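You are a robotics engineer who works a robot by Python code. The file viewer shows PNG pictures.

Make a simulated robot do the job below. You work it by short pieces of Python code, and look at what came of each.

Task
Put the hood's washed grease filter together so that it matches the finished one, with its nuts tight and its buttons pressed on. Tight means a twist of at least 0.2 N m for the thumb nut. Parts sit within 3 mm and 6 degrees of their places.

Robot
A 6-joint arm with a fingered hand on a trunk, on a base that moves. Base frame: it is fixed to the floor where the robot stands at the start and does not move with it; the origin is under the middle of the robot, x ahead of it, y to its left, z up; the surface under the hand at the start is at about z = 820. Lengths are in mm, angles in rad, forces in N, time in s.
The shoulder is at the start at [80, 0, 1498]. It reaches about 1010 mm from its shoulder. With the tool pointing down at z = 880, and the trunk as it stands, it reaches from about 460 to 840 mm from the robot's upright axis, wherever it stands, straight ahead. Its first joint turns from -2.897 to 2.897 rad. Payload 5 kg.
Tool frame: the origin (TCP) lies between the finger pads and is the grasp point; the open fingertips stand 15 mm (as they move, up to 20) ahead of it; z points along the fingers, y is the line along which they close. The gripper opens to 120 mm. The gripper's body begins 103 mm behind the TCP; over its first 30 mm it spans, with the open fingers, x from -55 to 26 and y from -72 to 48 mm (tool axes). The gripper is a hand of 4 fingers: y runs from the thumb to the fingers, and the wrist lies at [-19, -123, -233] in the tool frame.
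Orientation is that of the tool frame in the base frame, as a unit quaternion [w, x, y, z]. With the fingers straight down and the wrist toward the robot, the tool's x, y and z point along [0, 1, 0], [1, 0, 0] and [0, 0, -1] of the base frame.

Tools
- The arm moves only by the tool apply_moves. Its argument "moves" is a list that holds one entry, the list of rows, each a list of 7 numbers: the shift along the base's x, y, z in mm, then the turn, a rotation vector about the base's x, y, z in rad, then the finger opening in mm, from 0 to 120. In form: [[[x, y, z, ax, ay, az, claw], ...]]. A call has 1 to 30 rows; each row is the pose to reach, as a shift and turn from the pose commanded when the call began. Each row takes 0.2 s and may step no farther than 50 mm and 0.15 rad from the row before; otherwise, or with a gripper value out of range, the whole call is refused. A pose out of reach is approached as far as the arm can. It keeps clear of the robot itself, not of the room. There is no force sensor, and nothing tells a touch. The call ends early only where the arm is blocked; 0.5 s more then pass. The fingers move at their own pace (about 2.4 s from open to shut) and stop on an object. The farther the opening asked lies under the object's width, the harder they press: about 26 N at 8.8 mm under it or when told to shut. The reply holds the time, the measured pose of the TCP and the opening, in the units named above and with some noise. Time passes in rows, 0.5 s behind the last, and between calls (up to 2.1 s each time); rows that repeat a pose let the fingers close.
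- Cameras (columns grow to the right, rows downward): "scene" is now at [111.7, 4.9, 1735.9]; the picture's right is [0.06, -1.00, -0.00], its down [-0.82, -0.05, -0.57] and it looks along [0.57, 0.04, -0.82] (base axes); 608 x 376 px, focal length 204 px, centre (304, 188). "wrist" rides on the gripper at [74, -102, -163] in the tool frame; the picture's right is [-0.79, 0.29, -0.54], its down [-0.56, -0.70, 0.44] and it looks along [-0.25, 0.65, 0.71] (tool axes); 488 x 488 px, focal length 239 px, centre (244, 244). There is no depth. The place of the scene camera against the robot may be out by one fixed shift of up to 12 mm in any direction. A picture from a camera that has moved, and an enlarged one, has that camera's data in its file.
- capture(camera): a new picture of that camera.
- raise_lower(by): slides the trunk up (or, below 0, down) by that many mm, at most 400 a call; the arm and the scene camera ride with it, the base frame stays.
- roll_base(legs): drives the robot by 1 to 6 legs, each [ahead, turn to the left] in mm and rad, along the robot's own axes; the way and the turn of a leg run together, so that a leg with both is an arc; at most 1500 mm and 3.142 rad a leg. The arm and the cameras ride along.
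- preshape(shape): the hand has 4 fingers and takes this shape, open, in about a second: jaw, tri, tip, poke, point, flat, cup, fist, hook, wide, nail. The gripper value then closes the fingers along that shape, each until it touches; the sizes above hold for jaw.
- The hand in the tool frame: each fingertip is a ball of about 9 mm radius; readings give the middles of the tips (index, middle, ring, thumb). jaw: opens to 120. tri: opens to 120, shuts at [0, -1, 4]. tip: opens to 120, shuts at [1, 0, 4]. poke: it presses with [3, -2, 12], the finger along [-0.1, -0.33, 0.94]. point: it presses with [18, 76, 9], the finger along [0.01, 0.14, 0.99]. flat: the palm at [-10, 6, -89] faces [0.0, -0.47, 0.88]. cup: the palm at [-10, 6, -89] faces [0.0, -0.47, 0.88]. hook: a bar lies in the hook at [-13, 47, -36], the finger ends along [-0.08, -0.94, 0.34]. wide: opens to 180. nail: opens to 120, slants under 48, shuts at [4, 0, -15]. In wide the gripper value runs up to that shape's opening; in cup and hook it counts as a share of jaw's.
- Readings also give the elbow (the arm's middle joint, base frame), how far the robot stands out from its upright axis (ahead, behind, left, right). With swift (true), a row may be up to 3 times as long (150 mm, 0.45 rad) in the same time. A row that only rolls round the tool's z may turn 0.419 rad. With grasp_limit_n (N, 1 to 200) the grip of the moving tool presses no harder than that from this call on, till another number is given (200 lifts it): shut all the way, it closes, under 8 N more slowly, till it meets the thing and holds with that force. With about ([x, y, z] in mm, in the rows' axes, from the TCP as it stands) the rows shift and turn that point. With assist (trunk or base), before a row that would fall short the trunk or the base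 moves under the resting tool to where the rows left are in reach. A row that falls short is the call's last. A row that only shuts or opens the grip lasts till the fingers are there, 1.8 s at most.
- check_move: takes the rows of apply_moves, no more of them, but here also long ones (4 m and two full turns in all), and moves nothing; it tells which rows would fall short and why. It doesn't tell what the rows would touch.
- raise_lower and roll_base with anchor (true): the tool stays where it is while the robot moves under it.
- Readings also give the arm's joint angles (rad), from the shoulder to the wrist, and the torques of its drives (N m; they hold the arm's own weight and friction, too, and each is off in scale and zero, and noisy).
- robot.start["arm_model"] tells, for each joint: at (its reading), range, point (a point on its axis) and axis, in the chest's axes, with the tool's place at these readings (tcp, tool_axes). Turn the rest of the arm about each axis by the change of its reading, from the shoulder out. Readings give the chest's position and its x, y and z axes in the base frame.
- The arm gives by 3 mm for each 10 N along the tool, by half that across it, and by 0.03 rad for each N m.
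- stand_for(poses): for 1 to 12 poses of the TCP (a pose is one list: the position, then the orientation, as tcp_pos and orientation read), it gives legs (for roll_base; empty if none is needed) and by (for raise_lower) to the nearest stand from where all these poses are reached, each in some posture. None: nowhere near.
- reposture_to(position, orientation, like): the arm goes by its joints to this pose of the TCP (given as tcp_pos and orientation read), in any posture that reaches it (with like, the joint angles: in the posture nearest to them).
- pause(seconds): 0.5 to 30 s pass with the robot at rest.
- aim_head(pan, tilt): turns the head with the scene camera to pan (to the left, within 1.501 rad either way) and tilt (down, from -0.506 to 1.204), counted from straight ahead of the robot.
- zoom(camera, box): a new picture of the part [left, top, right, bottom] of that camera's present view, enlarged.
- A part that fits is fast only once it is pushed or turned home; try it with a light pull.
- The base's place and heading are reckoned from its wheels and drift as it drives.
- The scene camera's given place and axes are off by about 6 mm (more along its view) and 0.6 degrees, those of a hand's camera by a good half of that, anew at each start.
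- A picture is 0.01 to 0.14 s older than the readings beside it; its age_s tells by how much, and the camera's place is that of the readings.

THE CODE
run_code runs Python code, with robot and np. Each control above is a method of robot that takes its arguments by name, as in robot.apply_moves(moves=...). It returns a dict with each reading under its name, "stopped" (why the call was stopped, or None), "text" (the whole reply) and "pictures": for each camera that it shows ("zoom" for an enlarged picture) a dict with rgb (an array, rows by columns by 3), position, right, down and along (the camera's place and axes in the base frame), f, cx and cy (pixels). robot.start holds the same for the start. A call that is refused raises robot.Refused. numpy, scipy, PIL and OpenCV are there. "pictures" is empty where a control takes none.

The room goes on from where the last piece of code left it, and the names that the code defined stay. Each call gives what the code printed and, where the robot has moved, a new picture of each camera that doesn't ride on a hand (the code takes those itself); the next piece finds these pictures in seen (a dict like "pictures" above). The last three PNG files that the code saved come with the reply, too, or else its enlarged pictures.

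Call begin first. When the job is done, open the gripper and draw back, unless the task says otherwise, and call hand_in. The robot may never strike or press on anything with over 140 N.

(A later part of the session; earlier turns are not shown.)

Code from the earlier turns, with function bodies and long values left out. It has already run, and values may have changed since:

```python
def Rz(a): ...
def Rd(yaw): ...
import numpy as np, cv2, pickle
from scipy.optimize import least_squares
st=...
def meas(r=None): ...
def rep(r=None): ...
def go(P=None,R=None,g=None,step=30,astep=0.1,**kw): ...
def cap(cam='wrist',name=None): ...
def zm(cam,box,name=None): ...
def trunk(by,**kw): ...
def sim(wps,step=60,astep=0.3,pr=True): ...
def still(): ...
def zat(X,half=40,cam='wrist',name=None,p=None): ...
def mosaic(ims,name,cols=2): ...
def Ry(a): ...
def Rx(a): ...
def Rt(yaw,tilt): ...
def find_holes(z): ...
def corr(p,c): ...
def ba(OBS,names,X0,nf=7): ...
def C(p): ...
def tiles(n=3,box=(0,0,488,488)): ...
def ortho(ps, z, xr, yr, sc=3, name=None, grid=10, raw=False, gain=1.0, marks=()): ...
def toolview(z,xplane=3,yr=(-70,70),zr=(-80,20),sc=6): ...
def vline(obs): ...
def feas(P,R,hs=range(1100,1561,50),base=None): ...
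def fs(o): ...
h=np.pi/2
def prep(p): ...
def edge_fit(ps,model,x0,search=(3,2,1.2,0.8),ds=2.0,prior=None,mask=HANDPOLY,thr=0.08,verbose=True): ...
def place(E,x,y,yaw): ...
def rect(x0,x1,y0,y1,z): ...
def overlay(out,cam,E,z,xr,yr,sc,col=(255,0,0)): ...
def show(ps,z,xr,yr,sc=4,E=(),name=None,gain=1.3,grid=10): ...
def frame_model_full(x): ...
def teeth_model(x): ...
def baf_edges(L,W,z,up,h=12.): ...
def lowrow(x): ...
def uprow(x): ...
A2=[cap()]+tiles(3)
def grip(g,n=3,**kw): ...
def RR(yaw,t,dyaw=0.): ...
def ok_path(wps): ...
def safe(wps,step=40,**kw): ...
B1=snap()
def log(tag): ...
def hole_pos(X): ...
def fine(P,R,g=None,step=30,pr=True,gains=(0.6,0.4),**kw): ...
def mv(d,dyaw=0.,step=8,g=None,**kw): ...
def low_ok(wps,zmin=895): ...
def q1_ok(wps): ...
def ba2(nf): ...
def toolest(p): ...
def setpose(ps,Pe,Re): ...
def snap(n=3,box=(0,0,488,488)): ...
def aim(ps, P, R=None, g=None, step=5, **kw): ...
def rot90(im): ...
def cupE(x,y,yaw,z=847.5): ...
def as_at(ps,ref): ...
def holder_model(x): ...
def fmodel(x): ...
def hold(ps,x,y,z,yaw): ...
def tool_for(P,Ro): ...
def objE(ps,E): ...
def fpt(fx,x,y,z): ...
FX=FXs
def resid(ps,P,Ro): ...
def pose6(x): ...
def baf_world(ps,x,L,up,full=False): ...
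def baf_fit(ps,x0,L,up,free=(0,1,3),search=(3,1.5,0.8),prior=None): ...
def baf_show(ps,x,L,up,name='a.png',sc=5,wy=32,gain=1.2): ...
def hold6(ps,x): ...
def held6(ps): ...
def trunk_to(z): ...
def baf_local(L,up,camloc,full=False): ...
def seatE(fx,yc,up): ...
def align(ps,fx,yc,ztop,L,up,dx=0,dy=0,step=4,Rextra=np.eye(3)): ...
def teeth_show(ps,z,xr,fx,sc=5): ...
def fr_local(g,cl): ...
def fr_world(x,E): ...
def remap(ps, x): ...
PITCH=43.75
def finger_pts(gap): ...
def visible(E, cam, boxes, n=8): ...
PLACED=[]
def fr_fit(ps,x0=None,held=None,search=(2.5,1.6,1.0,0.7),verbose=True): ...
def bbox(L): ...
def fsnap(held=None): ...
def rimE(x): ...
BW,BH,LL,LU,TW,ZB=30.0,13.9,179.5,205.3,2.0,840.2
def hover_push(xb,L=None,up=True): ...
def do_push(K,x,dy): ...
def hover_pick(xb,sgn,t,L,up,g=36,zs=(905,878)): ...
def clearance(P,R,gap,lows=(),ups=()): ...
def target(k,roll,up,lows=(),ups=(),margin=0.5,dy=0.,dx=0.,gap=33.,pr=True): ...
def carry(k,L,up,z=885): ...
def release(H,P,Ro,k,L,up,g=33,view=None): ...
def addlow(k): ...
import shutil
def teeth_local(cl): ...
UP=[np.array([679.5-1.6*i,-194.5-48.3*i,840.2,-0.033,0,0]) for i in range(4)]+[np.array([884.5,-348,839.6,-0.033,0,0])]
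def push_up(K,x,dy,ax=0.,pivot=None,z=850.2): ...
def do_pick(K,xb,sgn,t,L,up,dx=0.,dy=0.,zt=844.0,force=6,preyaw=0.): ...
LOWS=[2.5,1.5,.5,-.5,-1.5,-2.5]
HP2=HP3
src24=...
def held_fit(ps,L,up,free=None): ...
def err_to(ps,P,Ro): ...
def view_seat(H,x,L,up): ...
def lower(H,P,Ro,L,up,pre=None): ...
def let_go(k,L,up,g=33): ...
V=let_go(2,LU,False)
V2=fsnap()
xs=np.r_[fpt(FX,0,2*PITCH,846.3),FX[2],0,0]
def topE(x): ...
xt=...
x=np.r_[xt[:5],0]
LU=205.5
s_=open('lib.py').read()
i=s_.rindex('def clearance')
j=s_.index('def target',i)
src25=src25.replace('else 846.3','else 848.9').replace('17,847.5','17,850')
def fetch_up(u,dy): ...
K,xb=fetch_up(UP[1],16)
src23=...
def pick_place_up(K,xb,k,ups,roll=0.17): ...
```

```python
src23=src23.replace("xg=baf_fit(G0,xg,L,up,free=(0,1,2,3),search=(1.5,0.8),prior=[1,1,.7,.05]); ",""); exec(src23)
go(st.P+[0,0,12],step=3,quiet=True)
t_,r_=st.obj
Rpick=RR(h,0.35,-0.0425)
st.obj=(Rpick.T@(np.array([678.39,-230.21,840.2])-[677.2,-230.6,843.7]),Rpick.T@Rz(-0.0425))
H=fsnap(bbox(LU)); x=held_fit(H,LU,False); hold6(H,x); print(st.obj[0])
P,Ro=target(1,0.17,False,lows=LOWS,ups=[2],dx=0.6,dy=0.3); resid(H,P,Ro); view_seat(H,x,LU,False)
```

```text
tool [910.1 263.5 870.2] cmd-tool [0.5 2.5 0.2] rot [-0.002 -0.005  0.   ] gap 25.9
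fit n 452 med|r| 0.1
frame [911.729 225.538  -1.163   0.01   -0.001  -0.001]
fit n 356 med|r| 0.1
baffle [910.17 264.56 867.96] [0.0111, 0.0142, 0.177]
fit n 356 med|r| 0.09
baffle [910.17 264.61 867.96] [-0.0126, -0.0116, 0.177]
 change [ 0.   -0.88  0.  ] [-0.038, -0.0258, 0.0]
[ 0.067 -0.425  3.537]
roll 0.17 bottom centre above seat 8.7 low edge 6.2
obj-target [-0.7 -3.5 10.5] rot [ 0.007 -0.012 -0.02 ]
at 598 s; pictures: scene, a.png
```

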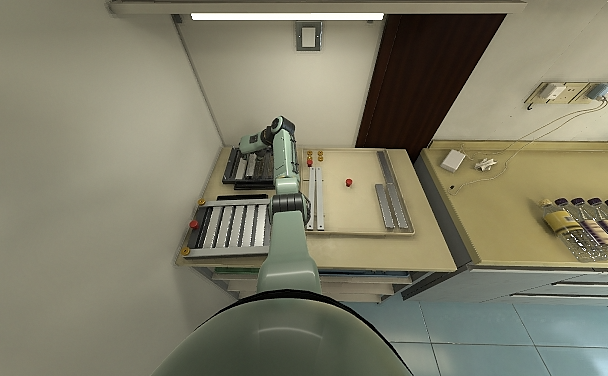

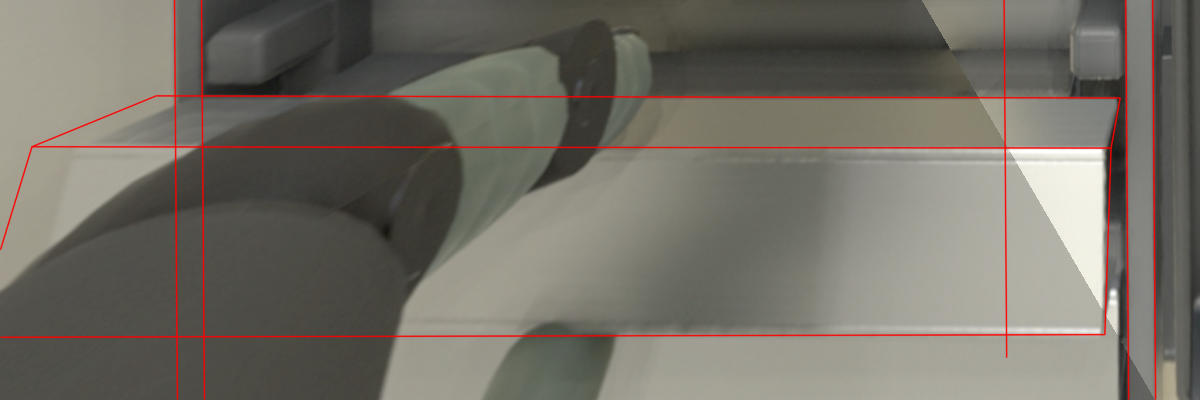

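```python
src26=r'''
def held_fit(ps,L,up,free=(1,3)):
    x0=held6(ps); x=baf_fit(ps,x0,L,up,free=free,search=(4,2,1.0,0.7)); print(' change',(x-x0)[:3].round(2),(x-x0)[3:].round(4).tolist()); return x
def solve_corners(ps,x,L,picks,zplane,free=(0,1,3,4)):
    o=C(ps[0])['position']; free=list(free); x=np.array(x,float)
    def f(y):
        z=x.copy(); z[free]=y; P,R=pose6(z); r=[]
        for loc,xy in picks:
            X=P+R@np.array([loc[0]*L/2,loc[1]*BW/2,0]); Y=o+(X-o)*(zplane-o[2])/(X[2]-o[2]); r+=list(Y[:2]-xy)
        return r
    s=least_squares(f,x[free]); z=x.copy(); z[free]=s.x; print('corners',z.round(4).tolist(),'res',np.round(s.fun,1)); return z
'''
open('lib.py','a').write(src26); exec(src26)
px=lambda u,v:(1030-u/5,x[1]-40+v/5)
x2=solve_corners(H,x,LU,[((1,-1),px(75,148)),((-1,-1),px(1105,149)),((-1,1),px(1105,333))],x[2]-7)
hold6(H,x2); x=held_fit(H,LU,False); hold6(H,x); view_seat(H,x,LU,False); shutil.copy('a.png','b.png')
P,Ro=target(1,0.17,False,lows=LOWS,ups=[2],dx=0.6,dy=0.3); H=lower(H,P,Ro,LU,False)
```

```text
corners [909.8555, 264.3396, 867.9558, 0.0338, 0.0308, 0.177] res [ 0.2  0.  -0.1 -1.  -0.   1. ]
fit n 327 med|r| 0.08
baffle [909.86 264.59 867.96] [0.0265, 0.0308, 0.177]
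 change [0.   0.25 0.  ] [-0.0073, 0.0, 0.0]
roll 0.17 bottom centre above seat 8.8 low edge 6.2
tool [911.9 268.  868.1] cmd-tool [-0.3  1.6 -0.2] rot [-0.002 -0.006 -0.001] gap 25.9
fit n 465 med|r| 0.09
frame [912.704 226.441  -0.789   0.01   -0.001  -0.001]
fit n 327 med|r| 0.1
baffle [910.77 268.18 865.55] [0.0082, 0.0006, 0.1696]
 change [0.   0.06 0.  ] [-0.0005, 0.0, 0.0]
resid [-0.1  0.1  8.1] [-0.     0.001  0.001]
tool [911.1 269.5 861.2] cmd-tool [ 0.4  0.1 -0.9] rot [-0.002 -0.005  0.   ] gap 25.9
fit n 443 med|r| 0.09
frame [912.312 227.003  -0.878   0.01   -0.001  -0.001]
fit n 377 med|r| 0.09
baffle [910.35 269.06 858.75] [0.0088, 0.0001, 0.1698]
 change [ 0.   -0.08  0.  ] [0.0008, 0.0, 0.0]
obj-target [-0.5  0.9  1.3] rot [-0.     0.     0.001]
at 602 s; pictures: scene, b.png, a.png
```

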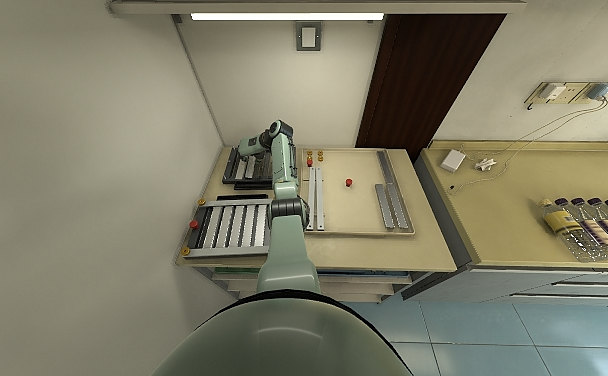

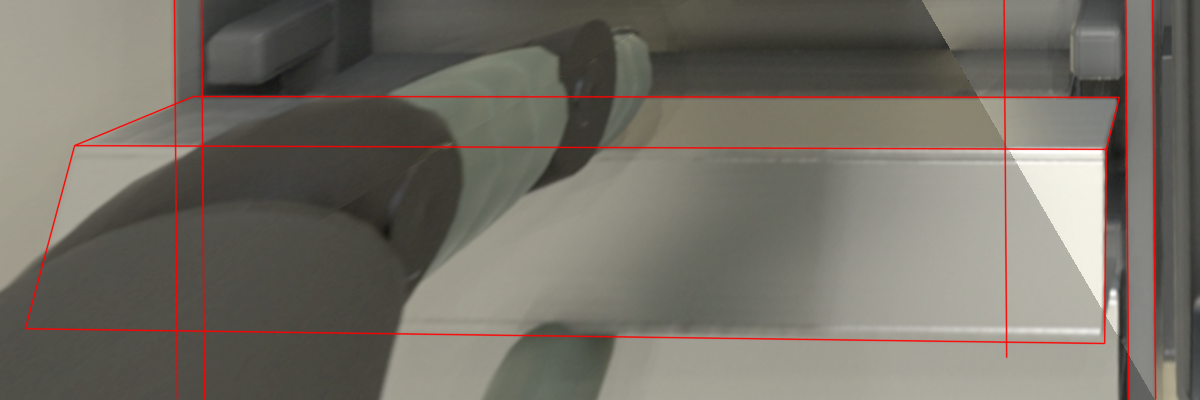

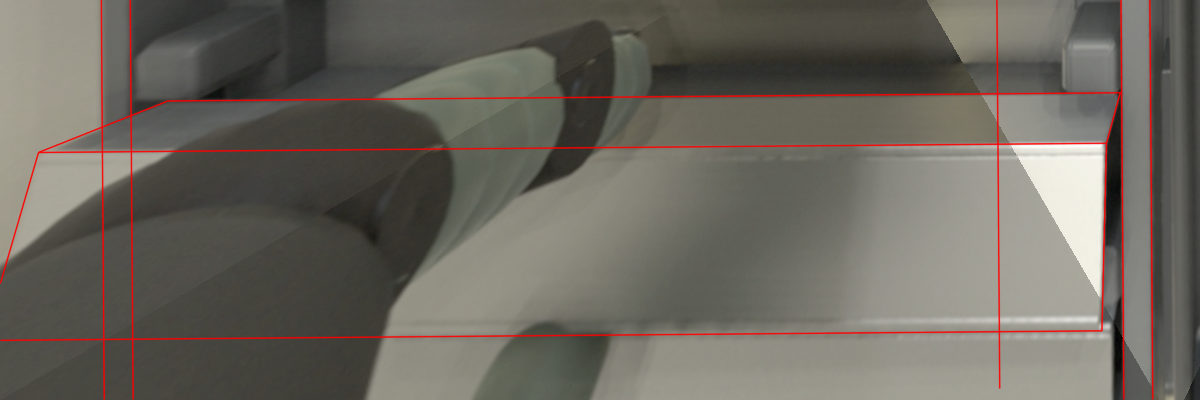

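```python
go(st.P+[0.2,-0.9,-1.2],quiet=True); V=let_go(1,LU,False)
```

```text
gap 35.1 tips [1.2, 24.8, 4.5] [0.1, -25.8, 2.6] tcp [911.6, 267.8, 860.0]
tool [878.4 200.6 915. ] cmd-tool [ 1.6 -0.5 -0. ] rot [-0.004 -0.     0.006] gap 35.1
fit n 738 med|r| 0.04
frame [910.7   226.57   -1.011   0.007  -0.001   0.   ]
at 610 s; pictures: scene, a.png
```

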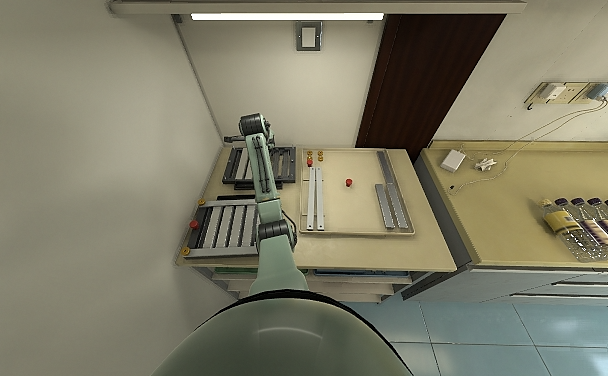

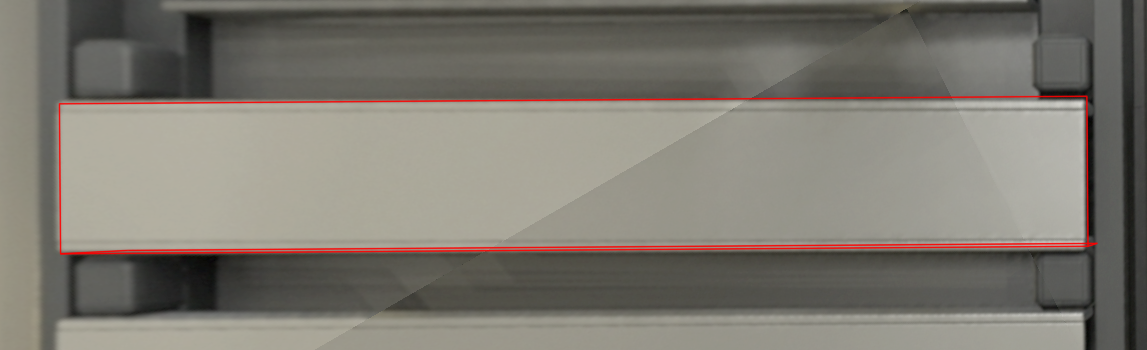

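```python
src24b=src24[src24.index('def err_to'):].replace("np.abs(e[:2]).max()<0.7","-0.45<e[0]<0.7 and abs(e[1])<0.7").replace('range(5)','range(7)'); exec(src24b)
def pick_place_up(K,xb,k,ups,roll=0.17):
    G1=do_pick(K,xb,1,0.35,LU,False,zt=843.8); shutil.copy('a.png','b.png')
    assert 23<st.last['finger_gap']<32
    safe([(st.P+[0,0,48],None,None),([850,40,920],None,None)],step=22); trunk_to(1270)
    H=carry(k,LU,False,z=890)
    P,Ro=target(k,roll,False,lows=LOWS,ups=ups,dx=0.5,dy=0.0); H=lower(H,P,Ro,LU,False)
    return H,P,Ro
K,xb=fetch_up(UP[2],30); shutil.copy('a.png','c.png')
assert abs(xb[1]-UP[2][1]-27)<5 and abs(xb[3]+0.045)<0.03
H,P,Ro=pick_place_up(K,xb,0,[2,1])
```

```text
chest [101.3, 41.5, 1393.4] None
tool [ 675.6 -315.   880.1] cmd-tool [ 0.7 -1.4 -0.1] rot [-0.001  0.002 -0.003] gap 49.8
fit n 532 med|r| 0.09
baffle [ 676.14 -291.7   840.2 ] [-0.0262, 0.0, 0.0]
t 619.7 tcp [ 675.8 -316.1  852.1] err [-0.418  1.409  1.997] rot [ 0.004 -0.005  0.003] gap 49.8 q [0.791, 0.386, 0.0, 1.454, 0.442, -1.36, -0.749] elb [314.3, -92.7, 1032.2] stop None
t 623.3 tcp [ 677.9 -284.9  850.6] err [0.859 1.12  0.497] rot [ 0.002 -0.003  0.003] gap 51.4 q [0.745, 0.332, 0.0, 1.534, 0.417, -1.367, -0.698] elb [306.4, -72.0, 1022.1] stop None
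tool [ 676.5 -262.3  878.9] cmd-tool [ 0.4  0.6 -0.9] rot [-0.002 -0.005 -0.003] gap 37.7
fit n 483 med|r| 0.11
baffle [ 676.77 -263.55  840.2 ] [-0.0321, 0.0, 0.0]
tool [ 675.3 -262.6  856.2] cmd-tool [ 0.5 -0.4 -0.2] rot [-0.004 -0.    -0.001] gap 37.7
fit n 410 med|r| 0.13
baffle [ 676.85 -263.86  840.2 ] [-0.0339, 0.0, 0.0]
t 633.2 tcp [ 675.4 -263.2  842.6] err [-0.541  0.999 -1.036] rot [-0.002 -0.006 -0.   ] gap 37.7 q [0.782, 0.597, 0.0, 1.061, 0.709, -1.843, -2.309] elb [368.0, -140.5, 1078.3] stop None
gap 27.5 tips [0.8, 20.6, 4.5] [0.1, -23.8, 4.0] tcp [675.3, -263.5, 842.6]
tool [ 675.5 -263.8  843.2] cmd-tool [ 0.4 -0.4  0.5] rot [ 0.002  0.005 -0.002] gap 27.5
fit n 363 med|r| 0.12
baffle [ 676.16 -264.5   840.2 ] [-0.0216, 0.0, 0.0]
in tool [ 0.402 -0.61   3.028]
tool [ 676.  -263.7  869.7] cmd-tool [-0.  -0.5 -1.1] rot [ 0.001  0.005 -0.001] gap 27.7
fit n 370 med|r| 0.1
baffle [ 676.64 -264.34  866.72] [-0.0242, 0.0008, 0.0006]
 change [0.   0.02 0.  ] [-0.0018, 0.0, 0.0]
chest [101.6, 41.6, 1272.6] None
tool [910.2 227.3 893. ] cmd-tool [-0.3 -0.2 -0. ] rot [-0.001 -0.008  0.001] gap 27.2
fit n 672 med|r| 0.1
frame [911.567 226.665  -1.095   0.008   0.     -0.001]
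fit n 306 med|r| 0.19
baffle [909.86 226.51 891.13] [0.0068, 0.0077, 0.0017]
 change [0.   0.15 0.  ] [0.0015, 0.0, 0.0]
roll 0.17 bottom centre above seat 9.3 low edge 6.8
tool [912.  225.8 867.8] cmd-tool [-0.8 -1.7 -0.4] rot [-0.001 -0.008  0.001] gap 27.2
fit n 492 med|r| 0.09
frame [911.943 226.784  -0.986   0.008  -0.     -0.   ]
fit n 375 med|r| 0.19
baffle [911.28 224.93 865.81] [-0.0022, 0.0003, 0.17]
 change [ 0.   -0.54  0.  ] [-0.0083, 0.0, 0.0]
resid [0.2 0.9 7.8] [-0.    0.   -0.01]
tool [912.1 224.9 867.4] cmd-tool [-1.1 -1.7 -0.2] rot [-0.    -0.009  0.003] gap 27.2
fit n 470 med|r| 0.08
frame [911.871 226.574  -2.128   0.007   0.     -0.001]
fit n 372 med|r| 0.2
baffle [911.45 224.28 866.47] [0.0064, 0.0008, 0.1694]
 change [0.   0.03 0.  ] [-0.0002, 0.0, 0.0]
resid [0.3 0.2 8.5] [-0.001  0.001 -0.001]
tool [911.  225.  858.1] cmd-tool [-0.  -1.8  1.1] rot [-0.001 -0.01   0.001] gap 27.2
fit n 470 med|r| 0.09
frame [910.982 226.74   -1.987   0.009   0.     -0.   ]
fit n 375 med|r| 0.11
baffle [911.31 224.09 857.1 ] [-0.0045, 0.0013, 0.1695]
 change [ 0.   -0.11  0.  ] [-0.0109, 0.0, 0.0]
obj-target [ 0.2  0.  -0.9] rot [-0.001  0.001 -0.012]
at 653 s; pictures: scene, c.png, b.png, a.png
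```

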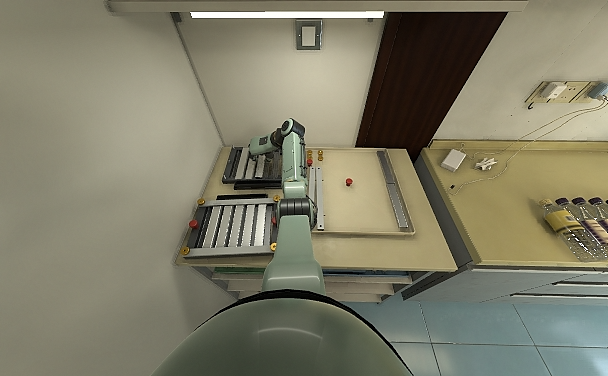

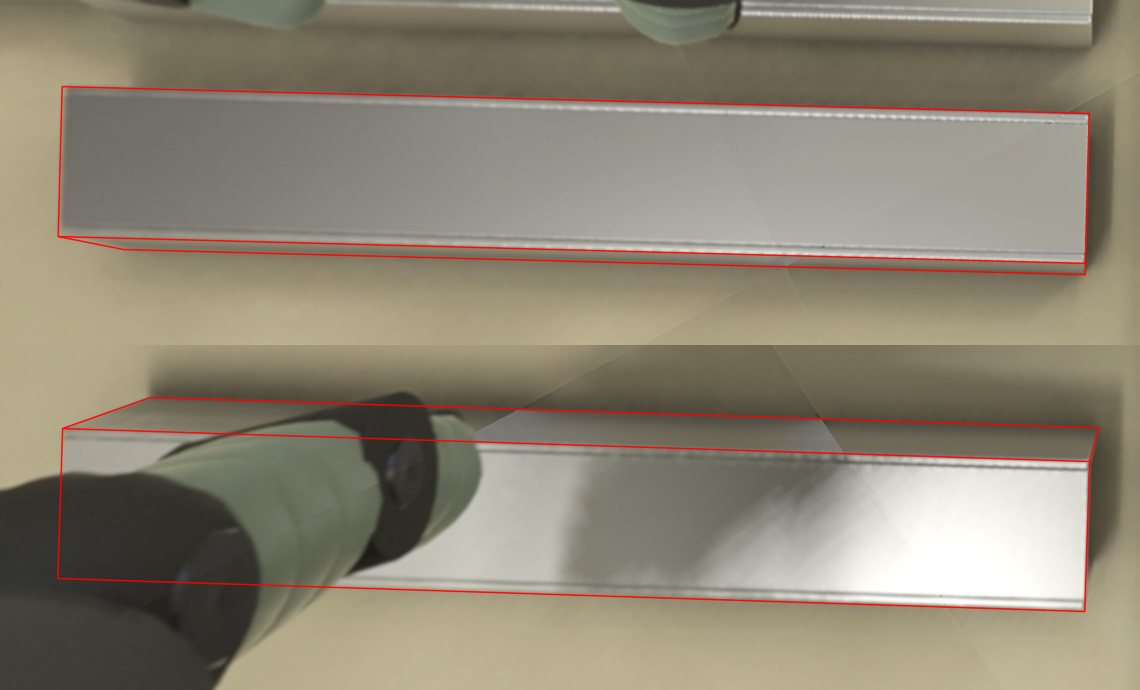

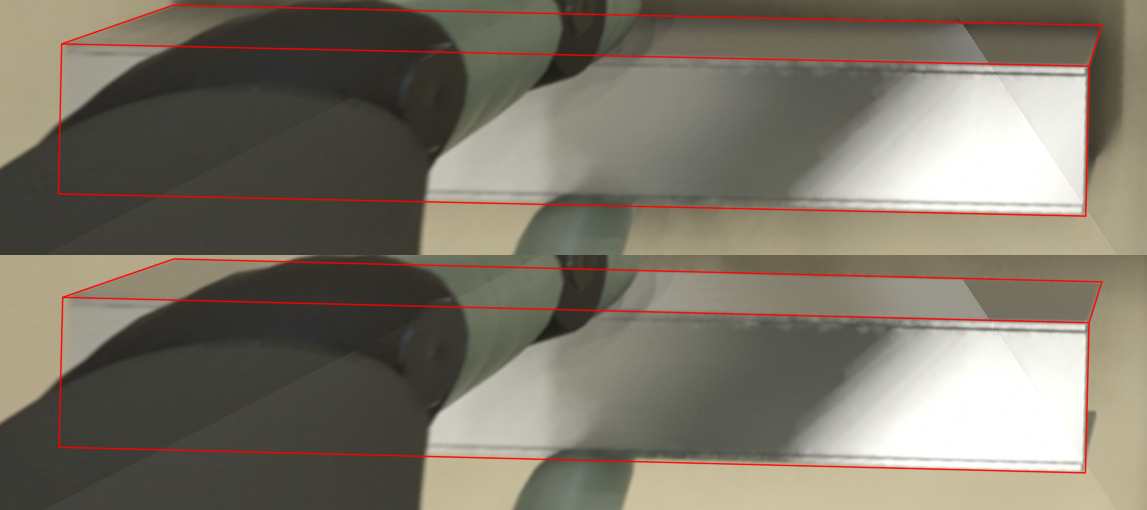

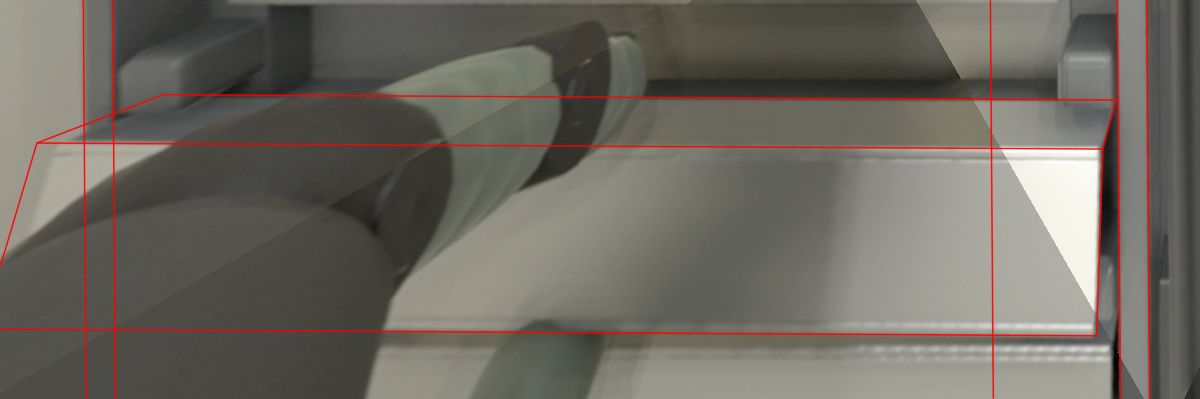

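```python
V=let_go(0,LU,False)
```

```text
gap 34.5 tips [0.6, 25.6, 5.1] [0.3, -27.5, 3.4] tcp [911.2, 225.4, 858.2]
tool [880.4 156.5 914.7] cmd-tool [-0.4 -0.1  0.3] rot [-0.002  0.002  0.001] gap 34.5
fit n 637 med|r| 0.06
frame [911.166 225.569  -1.316   0.008   0.      0.   ]
at 661 s; pictures: scene, a.png
```

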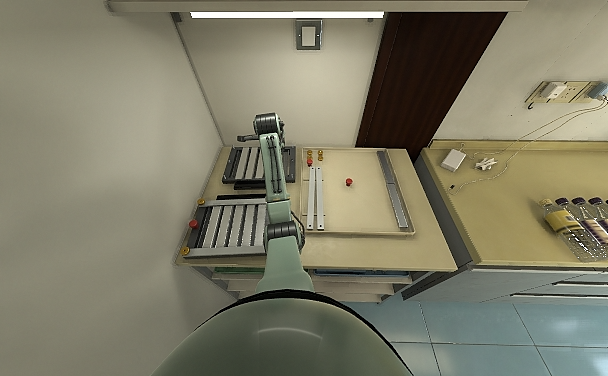

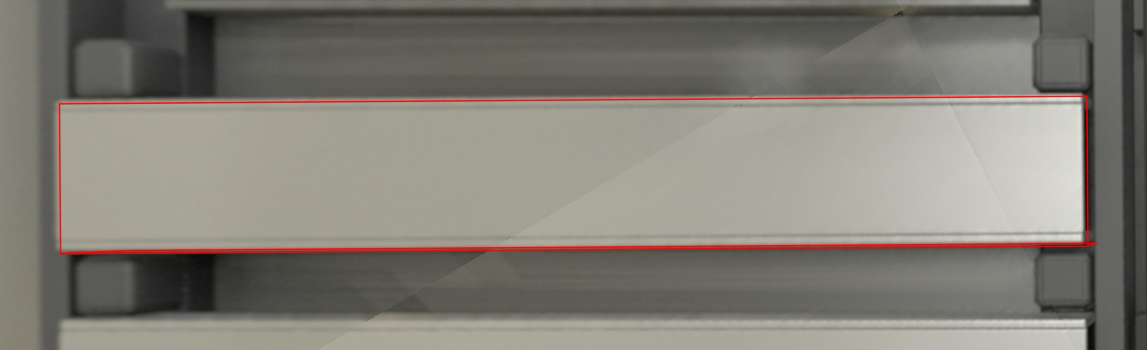

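```python
safe([([800,-80,930],Rd(0),50)]); trunk_to(1380)
u=UP[3]
safe([([u[0],-400,905],Rd(u[3]),50)],step=30); Ka=snap()
safe([([u[0],u[1]-24,905],Rd(u[3]),50),([u[0],u[1]-24,885],Rd(u[3]),50)],step=30)
K=snap(); x=baf_fit(K,u,LU,False,search=(3,1.5,0.7))
print(C(Ka[0])['position'],C(K[0])['position'],C(B1[0])['position'])
ims=[rot90(show(A,840.2,(555,680),(-400,-315),5,baf_world(A,x,LU,False,True),None,gain=1.0)) for A in (Ka,K,A2)]
mosaic(ims,'a.png',3)
```

```text
chest [99.9, 40.9, 1380.3] None
tool [ 673.4 -400.3  905.5] cmd-tool [ 1.3  0.3 -0.5] rot [-0.003 -0.002  0.001] gap 50.6
tool [ 672.3 -362.9  886.3] cmd-tool [ 2.4 -1.8 -1.3] rot [-0.003 -0.003  0.001] gap 50.6
fit n 534 med|r| 0.04
baffle [ 674.26 -339.14  840.2 ] [-0.0272, 0.0, 0.0]
[ 572.597 -324.067 1069.493] [ 571.67  -286.67  1050.403] [ 761.394    3.377 1049.069]
at 670 s; pictures: scene, a.png
```

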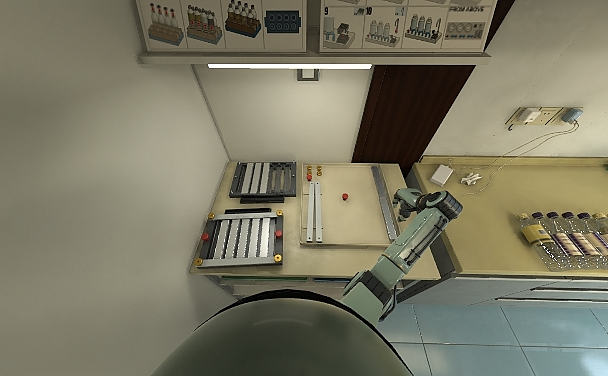

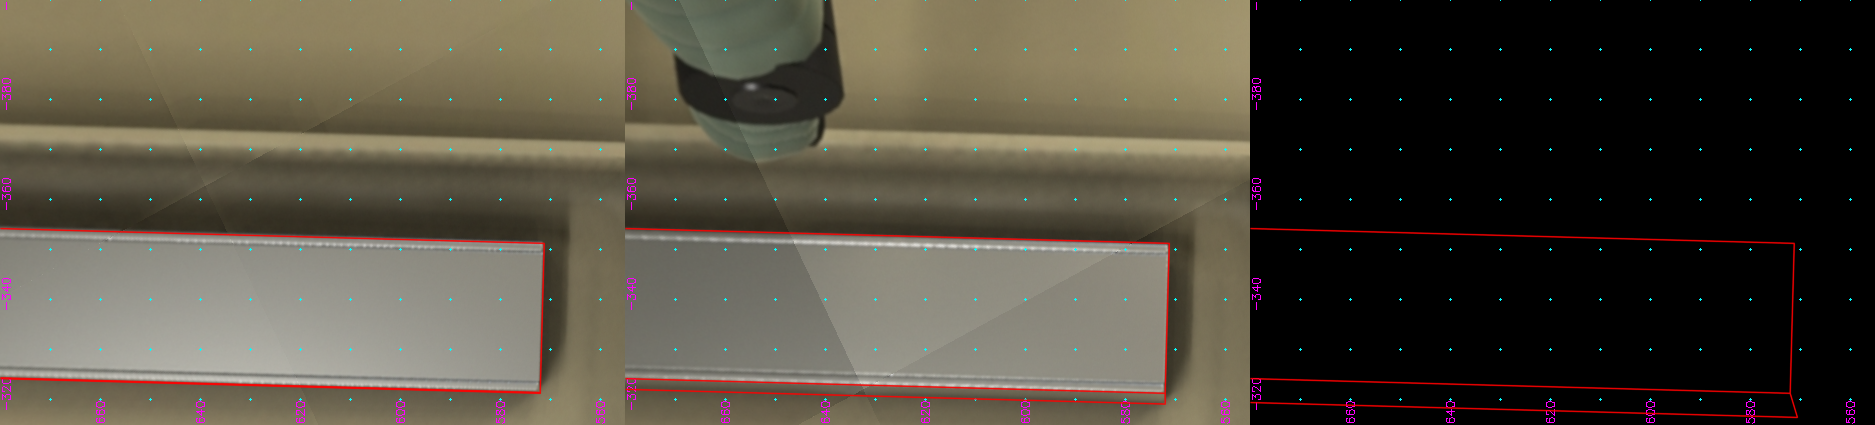

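```python
xb=push_up(K,x,55,z=850.5); e=xb.copy(); trunk_to(1400); xb[1]-=2; xb[3]-=0.008
K,xb=hover_pick(xb,1,0.35,LU,False,g=36); baf_show(K,xb,LU,False,'c.png',wy=35)
assert abs(xb[1]-e[1]+2)<4 and abs(xb[3]+0.04)<0.03
H,P,Ro=pick_place_up(K,xb,-1,[2,1,0])
```

```text
t 672.3 tcp [ 676.7 -363.4  859. ] err [0.699 1.959 9.775] rot [-0.001  0.007  0.001] gap 51.4 q [0.848, 0.487, 0.0, 1.346, 0.463, -1.382, -0.805] elb [331.9, -127.0, 1037.8] stop None
t 677.3 tcp [ 678.1 -309.8  854.6] err [ 0.562 -0.92   5.375] rot [-0.001 -0.001  0.001] gap 44.4 q [0.778, 0.384, 0.0, 1.504, 0.431, -1.398, -0.721] elb [313.5, -88.7, 1018.7] stop None
chest [101.4, 41.6, 1400.9] None
tool [ 674.1 -285.8  877. ] cmd-tool [ 1.6 -0.4  1. ] rot [-0.001  0.     0.007] gap 35.5
fit n 124 med|r| 0.14
baffle [ 673.03 -288.64  840.2 ] [-0.0381, 0.0, 0.0]
tool [ 673.5 -287.7  858.2] cmd-tool [-0.3 -1.3 -0.2] rot [-0.003  0.001  0.002] gap 35.5
fit n 105 med|r| 0.11
baffle [ 673.6 -290.   840.2] [-0.025, 0.0, 0.0]
t 688.6 tcp [ 671.7 -290.8  842.3] err [-0.26   0.485 -1.256] rot [ 0.001 -0.005 -0.   ] gap 36.0 q [0.817, 0.665, 0.0, 0.916, 0.691, -1.815, -2.389] elb [375.9, -165.7, 1102.3] stop None
gap 26.2 tips [0.9, 19.8, 4.8] [0.0, -24.1, 3.4] tcp [671.7, -291.0, 842.6]
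tool [ 671.9 -291.2  843.3] cmd-tool [ 0.  -0.   0.2] rot [-0.001  0.004  0.002] gap 26.2
fit n 139 med|r| 0.12
baffle [ 672.01 -292.11  840.2 ] [-0.047, 0.0, 0.0]
in tool [ 0.992 -0.864  2.99 ]
tool [ 672.9 -290.5  869.1] cmd-tool [-0.9 -0.8 -0.6] rot [-0.001  0.005  0.001] gap 26.2
fit n 131 med|r| 0.19
baffle [ 672.97 -294.08  865.97] [-0.0612, -0.0007, 0.0002]
 change [ 0.   -2.73  0.  ] [-0.0153, 0.0, 0.0]
chest [102.2, 40.8, 1268.7] None
tool [909.3 182.2 893.8] cmd-tool [ 1.5  1.3 -0.7] rot [-0.002 -0.004  0.006] gap 25.3
fit n 815 med|r| 0.1
frame [910.948 226.217  -0.789   0.009  -0.     -0.002]
fit n 119 med|r| 0.15
baffle [908.97 180.08 891.37] [-0.0013, 0.0039, 0.0032]
 change [ 0.   -1.43  0.  ] [-0.0003, 0.0, 0.0]
roll 0.17 bottom centre above seat 8.7 low edge 6.2
tool [913.5 182.  867.2] cmd-tool [-0.3  1.2  0.5] rot [ 0.    -0.004  0.007] gap 25.3
fit n 753 med|r| 0.1
frame [911.405 226.434  -1.444   0.009   0.     -0.001]
fit n 330 med|r| 0.17
baffle [912.79 180.69 865.11] [0.0979, -0.0016, 0.1677]
 change [0.   0.43 0.  ] [0.0911, 0.0, 0.0]
resid [1.4 0.4 7.7] [-0.002 -0.002  0.091]
tool [912.1 181.2 868.6] cmd-tool [-0.1  1.7 -0.5] rot [ 0.001 -0.005  0.004] gap 25.3
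fit n 784 med|r| 0.1
frame [911.391 226.115  -0.565   0.007   0.001  -0.001]
fit n 283 med|r| 0.11
baffle [911.32 180.83 865.64] [0.0258, 0.0005, 0.1683]
 change [0.   0.68 0.  ] [0.0142, 0.0, 0.0]
resid [-0.1  0.5  8.2] [-0.002  0.     0.019]
tool [912.6 181.7 867.3] cmd-tool [-0.5  0.6  0.7] rot [-0.005 -0.006  0.002] gap 25.3
fit n 802 med|r| 0.11
frame [911.697 226.522  -1.509   0.008   0.001  -0.001]
fit n 282 med|r| 0.1
baffle [911.45 180.97 865.29] [0.0085, 0.0015, 0.1763]
 change [0.   0.01 0.  ] [-0.0, 0.0, 0.0]
resid [0.  0.6 7.9] [0.006 0.002 0.001]
tool [911.5 182.6 860.7] cmd-tool [ 0.6 -0.3 -0.1] rot [-0.005 -0.006  0.002] gap 25.3
fit n 796 med|r| 0.11
frame [911.057 227.325  -1.114   0.007   0.001  -0.001]
fit n 369 med|r| 0.12
baffle [911.02 181.1  858.32] [-0.0037, 0.0014, 0.1761]
 change [0.   0.01 0.  ] [-0.0121, 0.0, 0.0]
obj-target [-0.4  0.8  0.9] rot [ 0.006  0.001 -0.011]
at 710 s; pictures: scene, c.png, b.png, a.png
```

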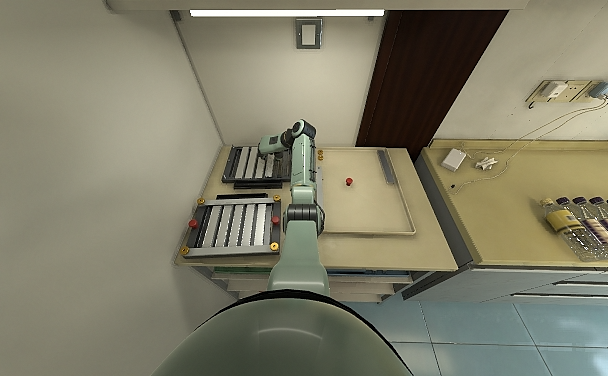

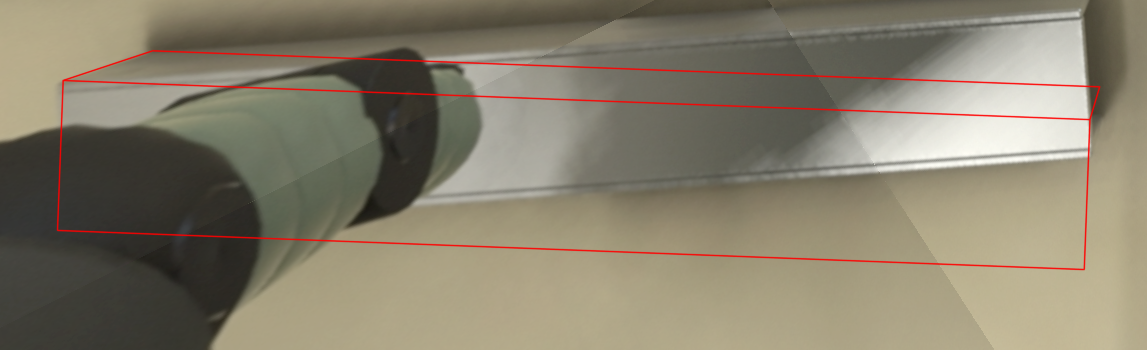

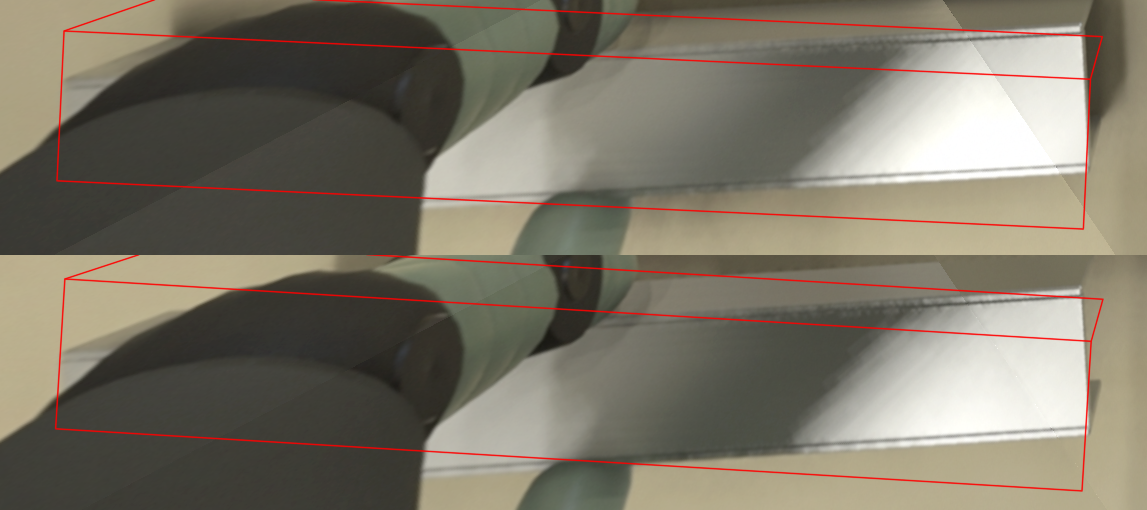

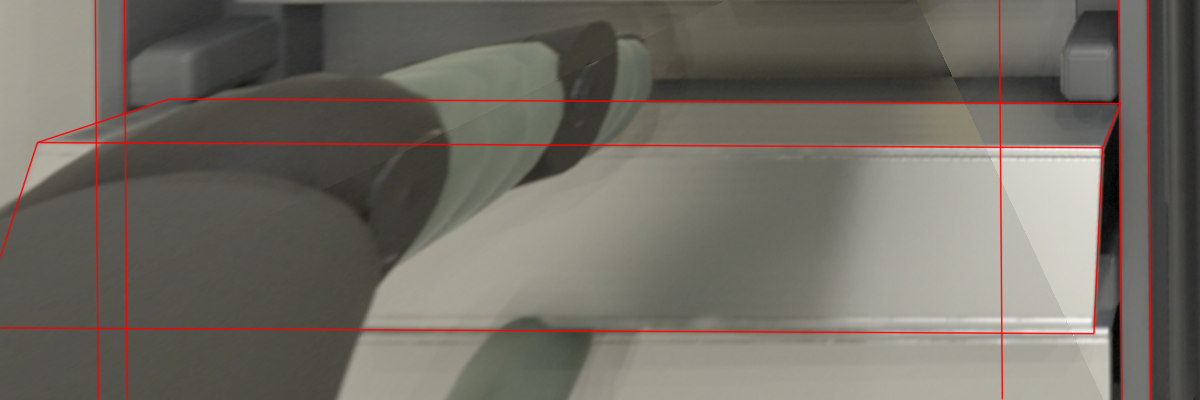

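```python
go(st.P+[0.5,-0.7,-0.8],quiet=True)
H=fsnap(bbox(LU)); x=held_fit(H,LU,False); hold6(H,x); resid(H,P,Ro); view_seat(H,x,LU,False)
zat(fpt(FX,-100,-PITCH,850),35,name='b.png');
```

```text
tool [913.1 181.  859.3] cmd-tool [-0.5  0.6  0.5] rot [-0.004 -0.004  0.   ] gap 25.6
fit n 795 med|r| 0.11
frame [911.542 226.612  -1.663   0.009   0.     -0.002]
fit n 335 med|r| 0.14
baffle [912.09 179.87 857.38] [0.0094, 0.0, 0.1768]
 change [ 0.   -0.35  0.  ] [0.0124, 0.0, 0.0]
obj-target [ 0.7 -0.4 -0. ] rot [0.007 0.    0.002]
at 712 s; pictures: scene, a.png, b.png
```

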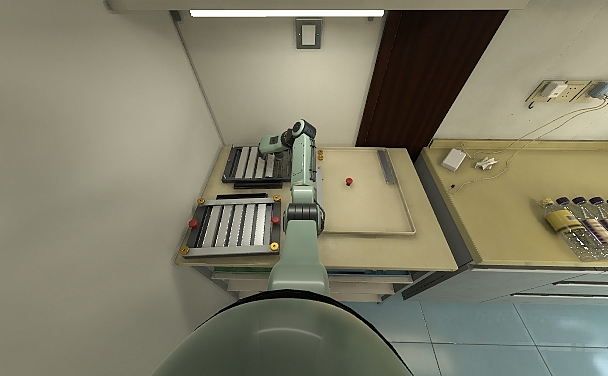

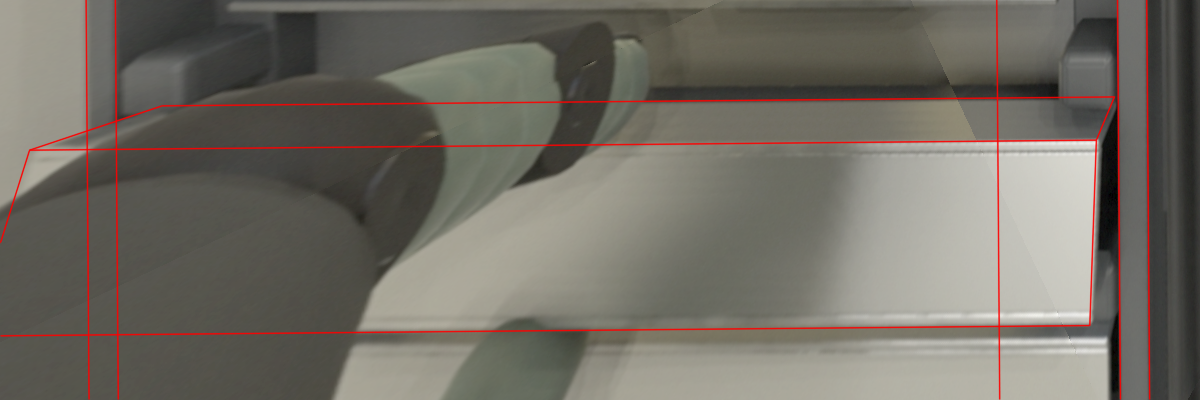

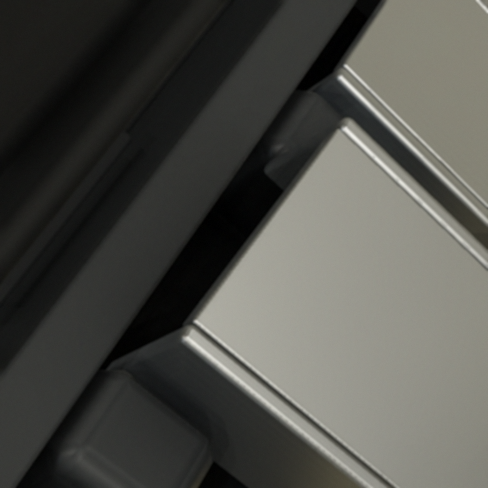

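```python
V=let_go(-1,LU,False); shutil.copy('a.png','b.png')
safe([([860,-100,930],Rd(0),50),([880,-330,900],Rt(-1.2,0.2),50)],step=30); Ka=snap()
safe([([860,-360,905],Rt(0.5,0.3),50)],step=30); Kb=snap()
xa=baf_fit(Ka,UP[4],LU,False,search=(4,2,0.8))
print(C(Ka[0])['position'],C(Kb[0])['position'])
ims=[rot90(show(A,840.2,(770,1020),(-410,-320),5,baf_world(A,xa,LU,False,True),None,gain=1.0)) for A in (Ka,Kb)]
mosaic(ims,'a.png',1)
```

```text
gap 32.3 tips [0.5, 25.6, 5.8] [-0.1, -27.1, 4.2] tcp [914.3, 180.4, 860.1]
tool [880.7 111.  915.1] cmd-tool [-0.7  1.6 -0.1] rot [-0.001  0.003  0.005] gap 32.3
fit n 580 med|r| 0.08
frame [911.786 226.025  -0.326   0.007   0.      0.001]
tool [ 879.3 -331.2  898.8] cmd-tool [0.7 1.2 1.2] rot [-0.002  0.003  0.002] gap 47.0
tool [ 860.  -360.3  905.6] cmd-tool [-0.   0.3 -0.6] rot [-0.006  0.     0.003] gap 47.0
fit n 480 med|r| 0.08
baffle [ 883.98 -348.98  839.6 ] [-0.0105, 0.0, 0.0]
[ 876.973 -208.365 1065.457] [ 691.288 -345.668 1024.701]
at 730 s; pictures: scene, b.png, a.png
```

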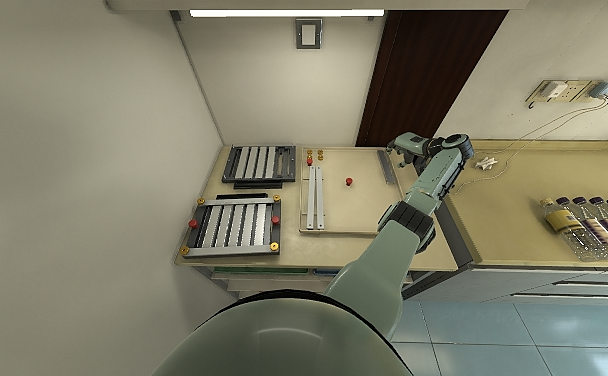

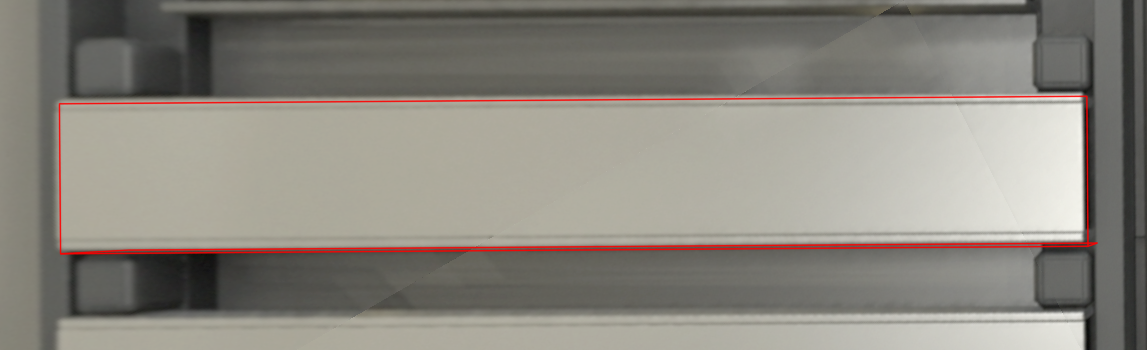

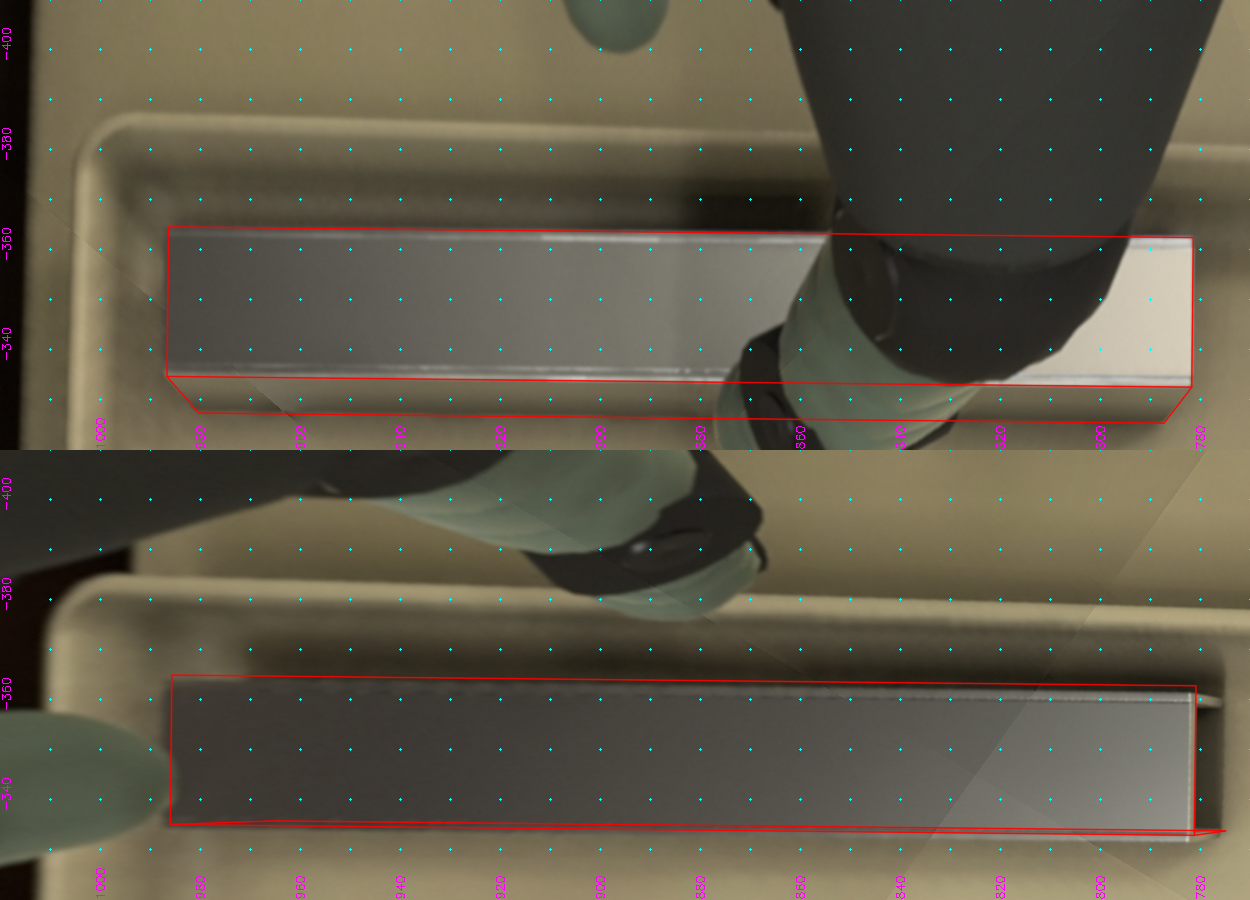

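```python
R=Rt(xa[3],-0.1)
idx=np.array([0.5,33.6,4.9])
pc=xa[:3]+Rz(xa[3])@[0,-BW/2-6.8,0]
Pt=np.array([pc[0],pc[1],848.2])-R@idx
safe([([Pt[0],Pt[1],900],R,50),([Pt[0],Pt[1],880],R,50)],step=20)
K=snap(); x=baf_fit(K,xa,LU,False,search=(3,1.5,0.7)); baf_show(K,x,LU,False,'b.png',wy=45)
pc=x[:3]+Rz(x[3])@[0,-BW/2-6.8,0]; Pt=np.array([pc[0],pc[1],848.2])-R@idx
e0=K[0]['tool'][0][2]-K[0]['cmd'][0][2]
for dz in (10,6,4,2,0):
    aim(K,Pt+[0,0,dz],R,step=4); ez=meas()[0][2]-st.P[2]-e0; print(dz,meas()[0],round(ez,1),st.last['joint torques'])
    if ez>2.5: print('touch'); break
zm('wrist',[190,200,330,340],'a.png');
```

```text
tool [ 852.  -372.3  879.7] cmd-tool [-1.2  1.3  0.3] rot [-0.003 -0.001 -0.003] gap 47.0
fit n 614 med|r| 0.1
baffle [ 884.94 -348.53  839.6 ] [-0.0139, 0.0, 0.0]
10 [ 851.8 -369.9  866.2] -0.2 [1.24, 32.29, 1.69, 10.63, 1.06, 1.53, 0.37]
6 [ 850.7 -370.   861.7] -0.7 [2.14, 31.6, 1.7, 10.4, 1.21, 1.45, 0.23]
4 [ 850.8 -370.6  861.7] 1.3 [2.45, 29.88, 1.34, 9.39, 0.88, 1.11, 0.2]
2 [ 852.4 -370.3  860.9] 2.5 [2.39, 29.49, 1.12, 9.5, 0.72, 1.2, 0.26]
0 [ 852.1 -370.2  861.2] 4.8 [2.14, 26.77, 0.54, 9.03, 0.76, 0.9, 0.16]
touch
at 736 s; pictures: scene, b.png, a.png
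```

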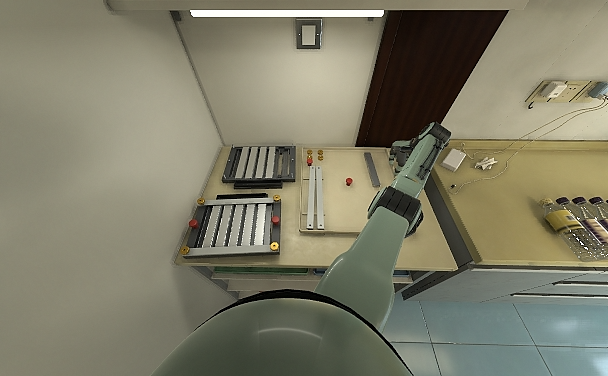

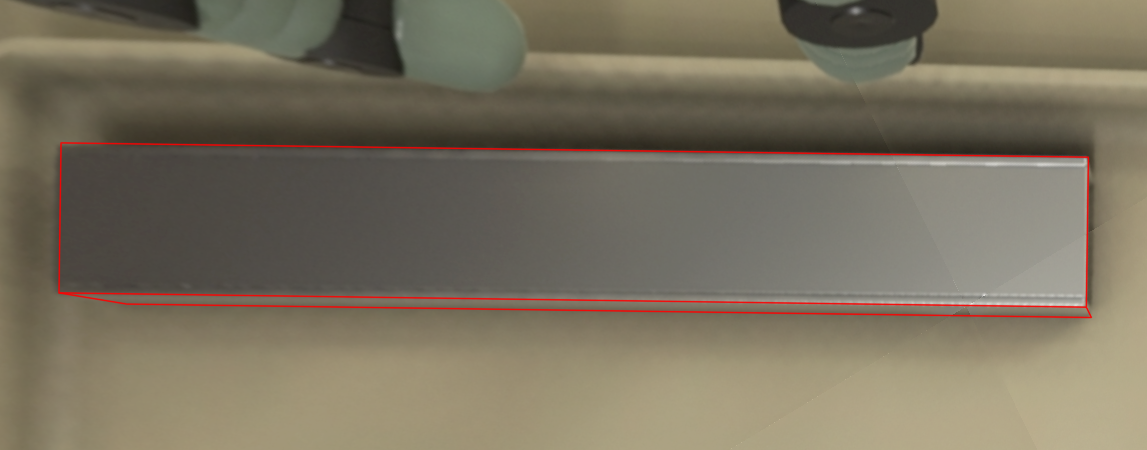

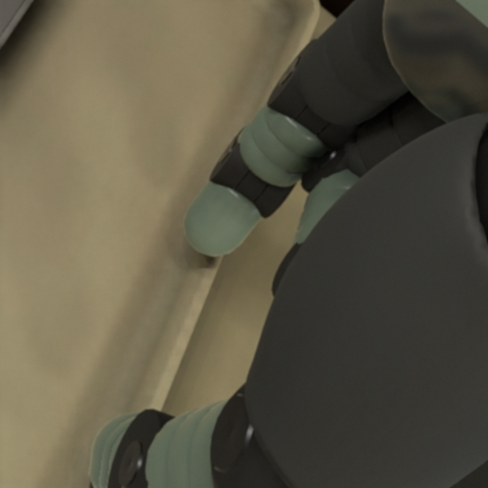

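```python
rep(); print(st.last['fingertips'])
go(st.P+[0,0,10],step=5,quiet=True); go(st.P+[0,0,35],step=15,quiet=True)
safe([([850,-370,915],Rd(0),50)])
Kc=snap()
im=show(Kc,840,(740,1030),(-400,-140),3.5,(),'a.png',gain=1.0)
safe([([700,-450,960],Rd(0),50)])
zm('scene',[290,135,425,245],'b.png');
```

```text
t 736.5 tcp [ 852.1 -370.2  861.2] err [ 1.613 -1.05   4.498] rot [ 0.001 -0.013 -0.004] gap 49.6 q [0.646, 1.04, 0.0, 0.66, 0.332, -1.251, -0.661] elb [478.2, -178.5, 1097.5] stop None
[[0.1, 33.1, 4.7], [-12.1, -5.3, -56.9], [-33.5, -7.8, -66.2], [0.3, -35.1, 3.5]]
tool [ 850.7 -370.8  914.3] cmd-tool [-0.7  0.8  0.7] rot [ 0.002 -0.001  0.001] gap 51.2
at 741 s; pictures: scene, a.png, b.png
```

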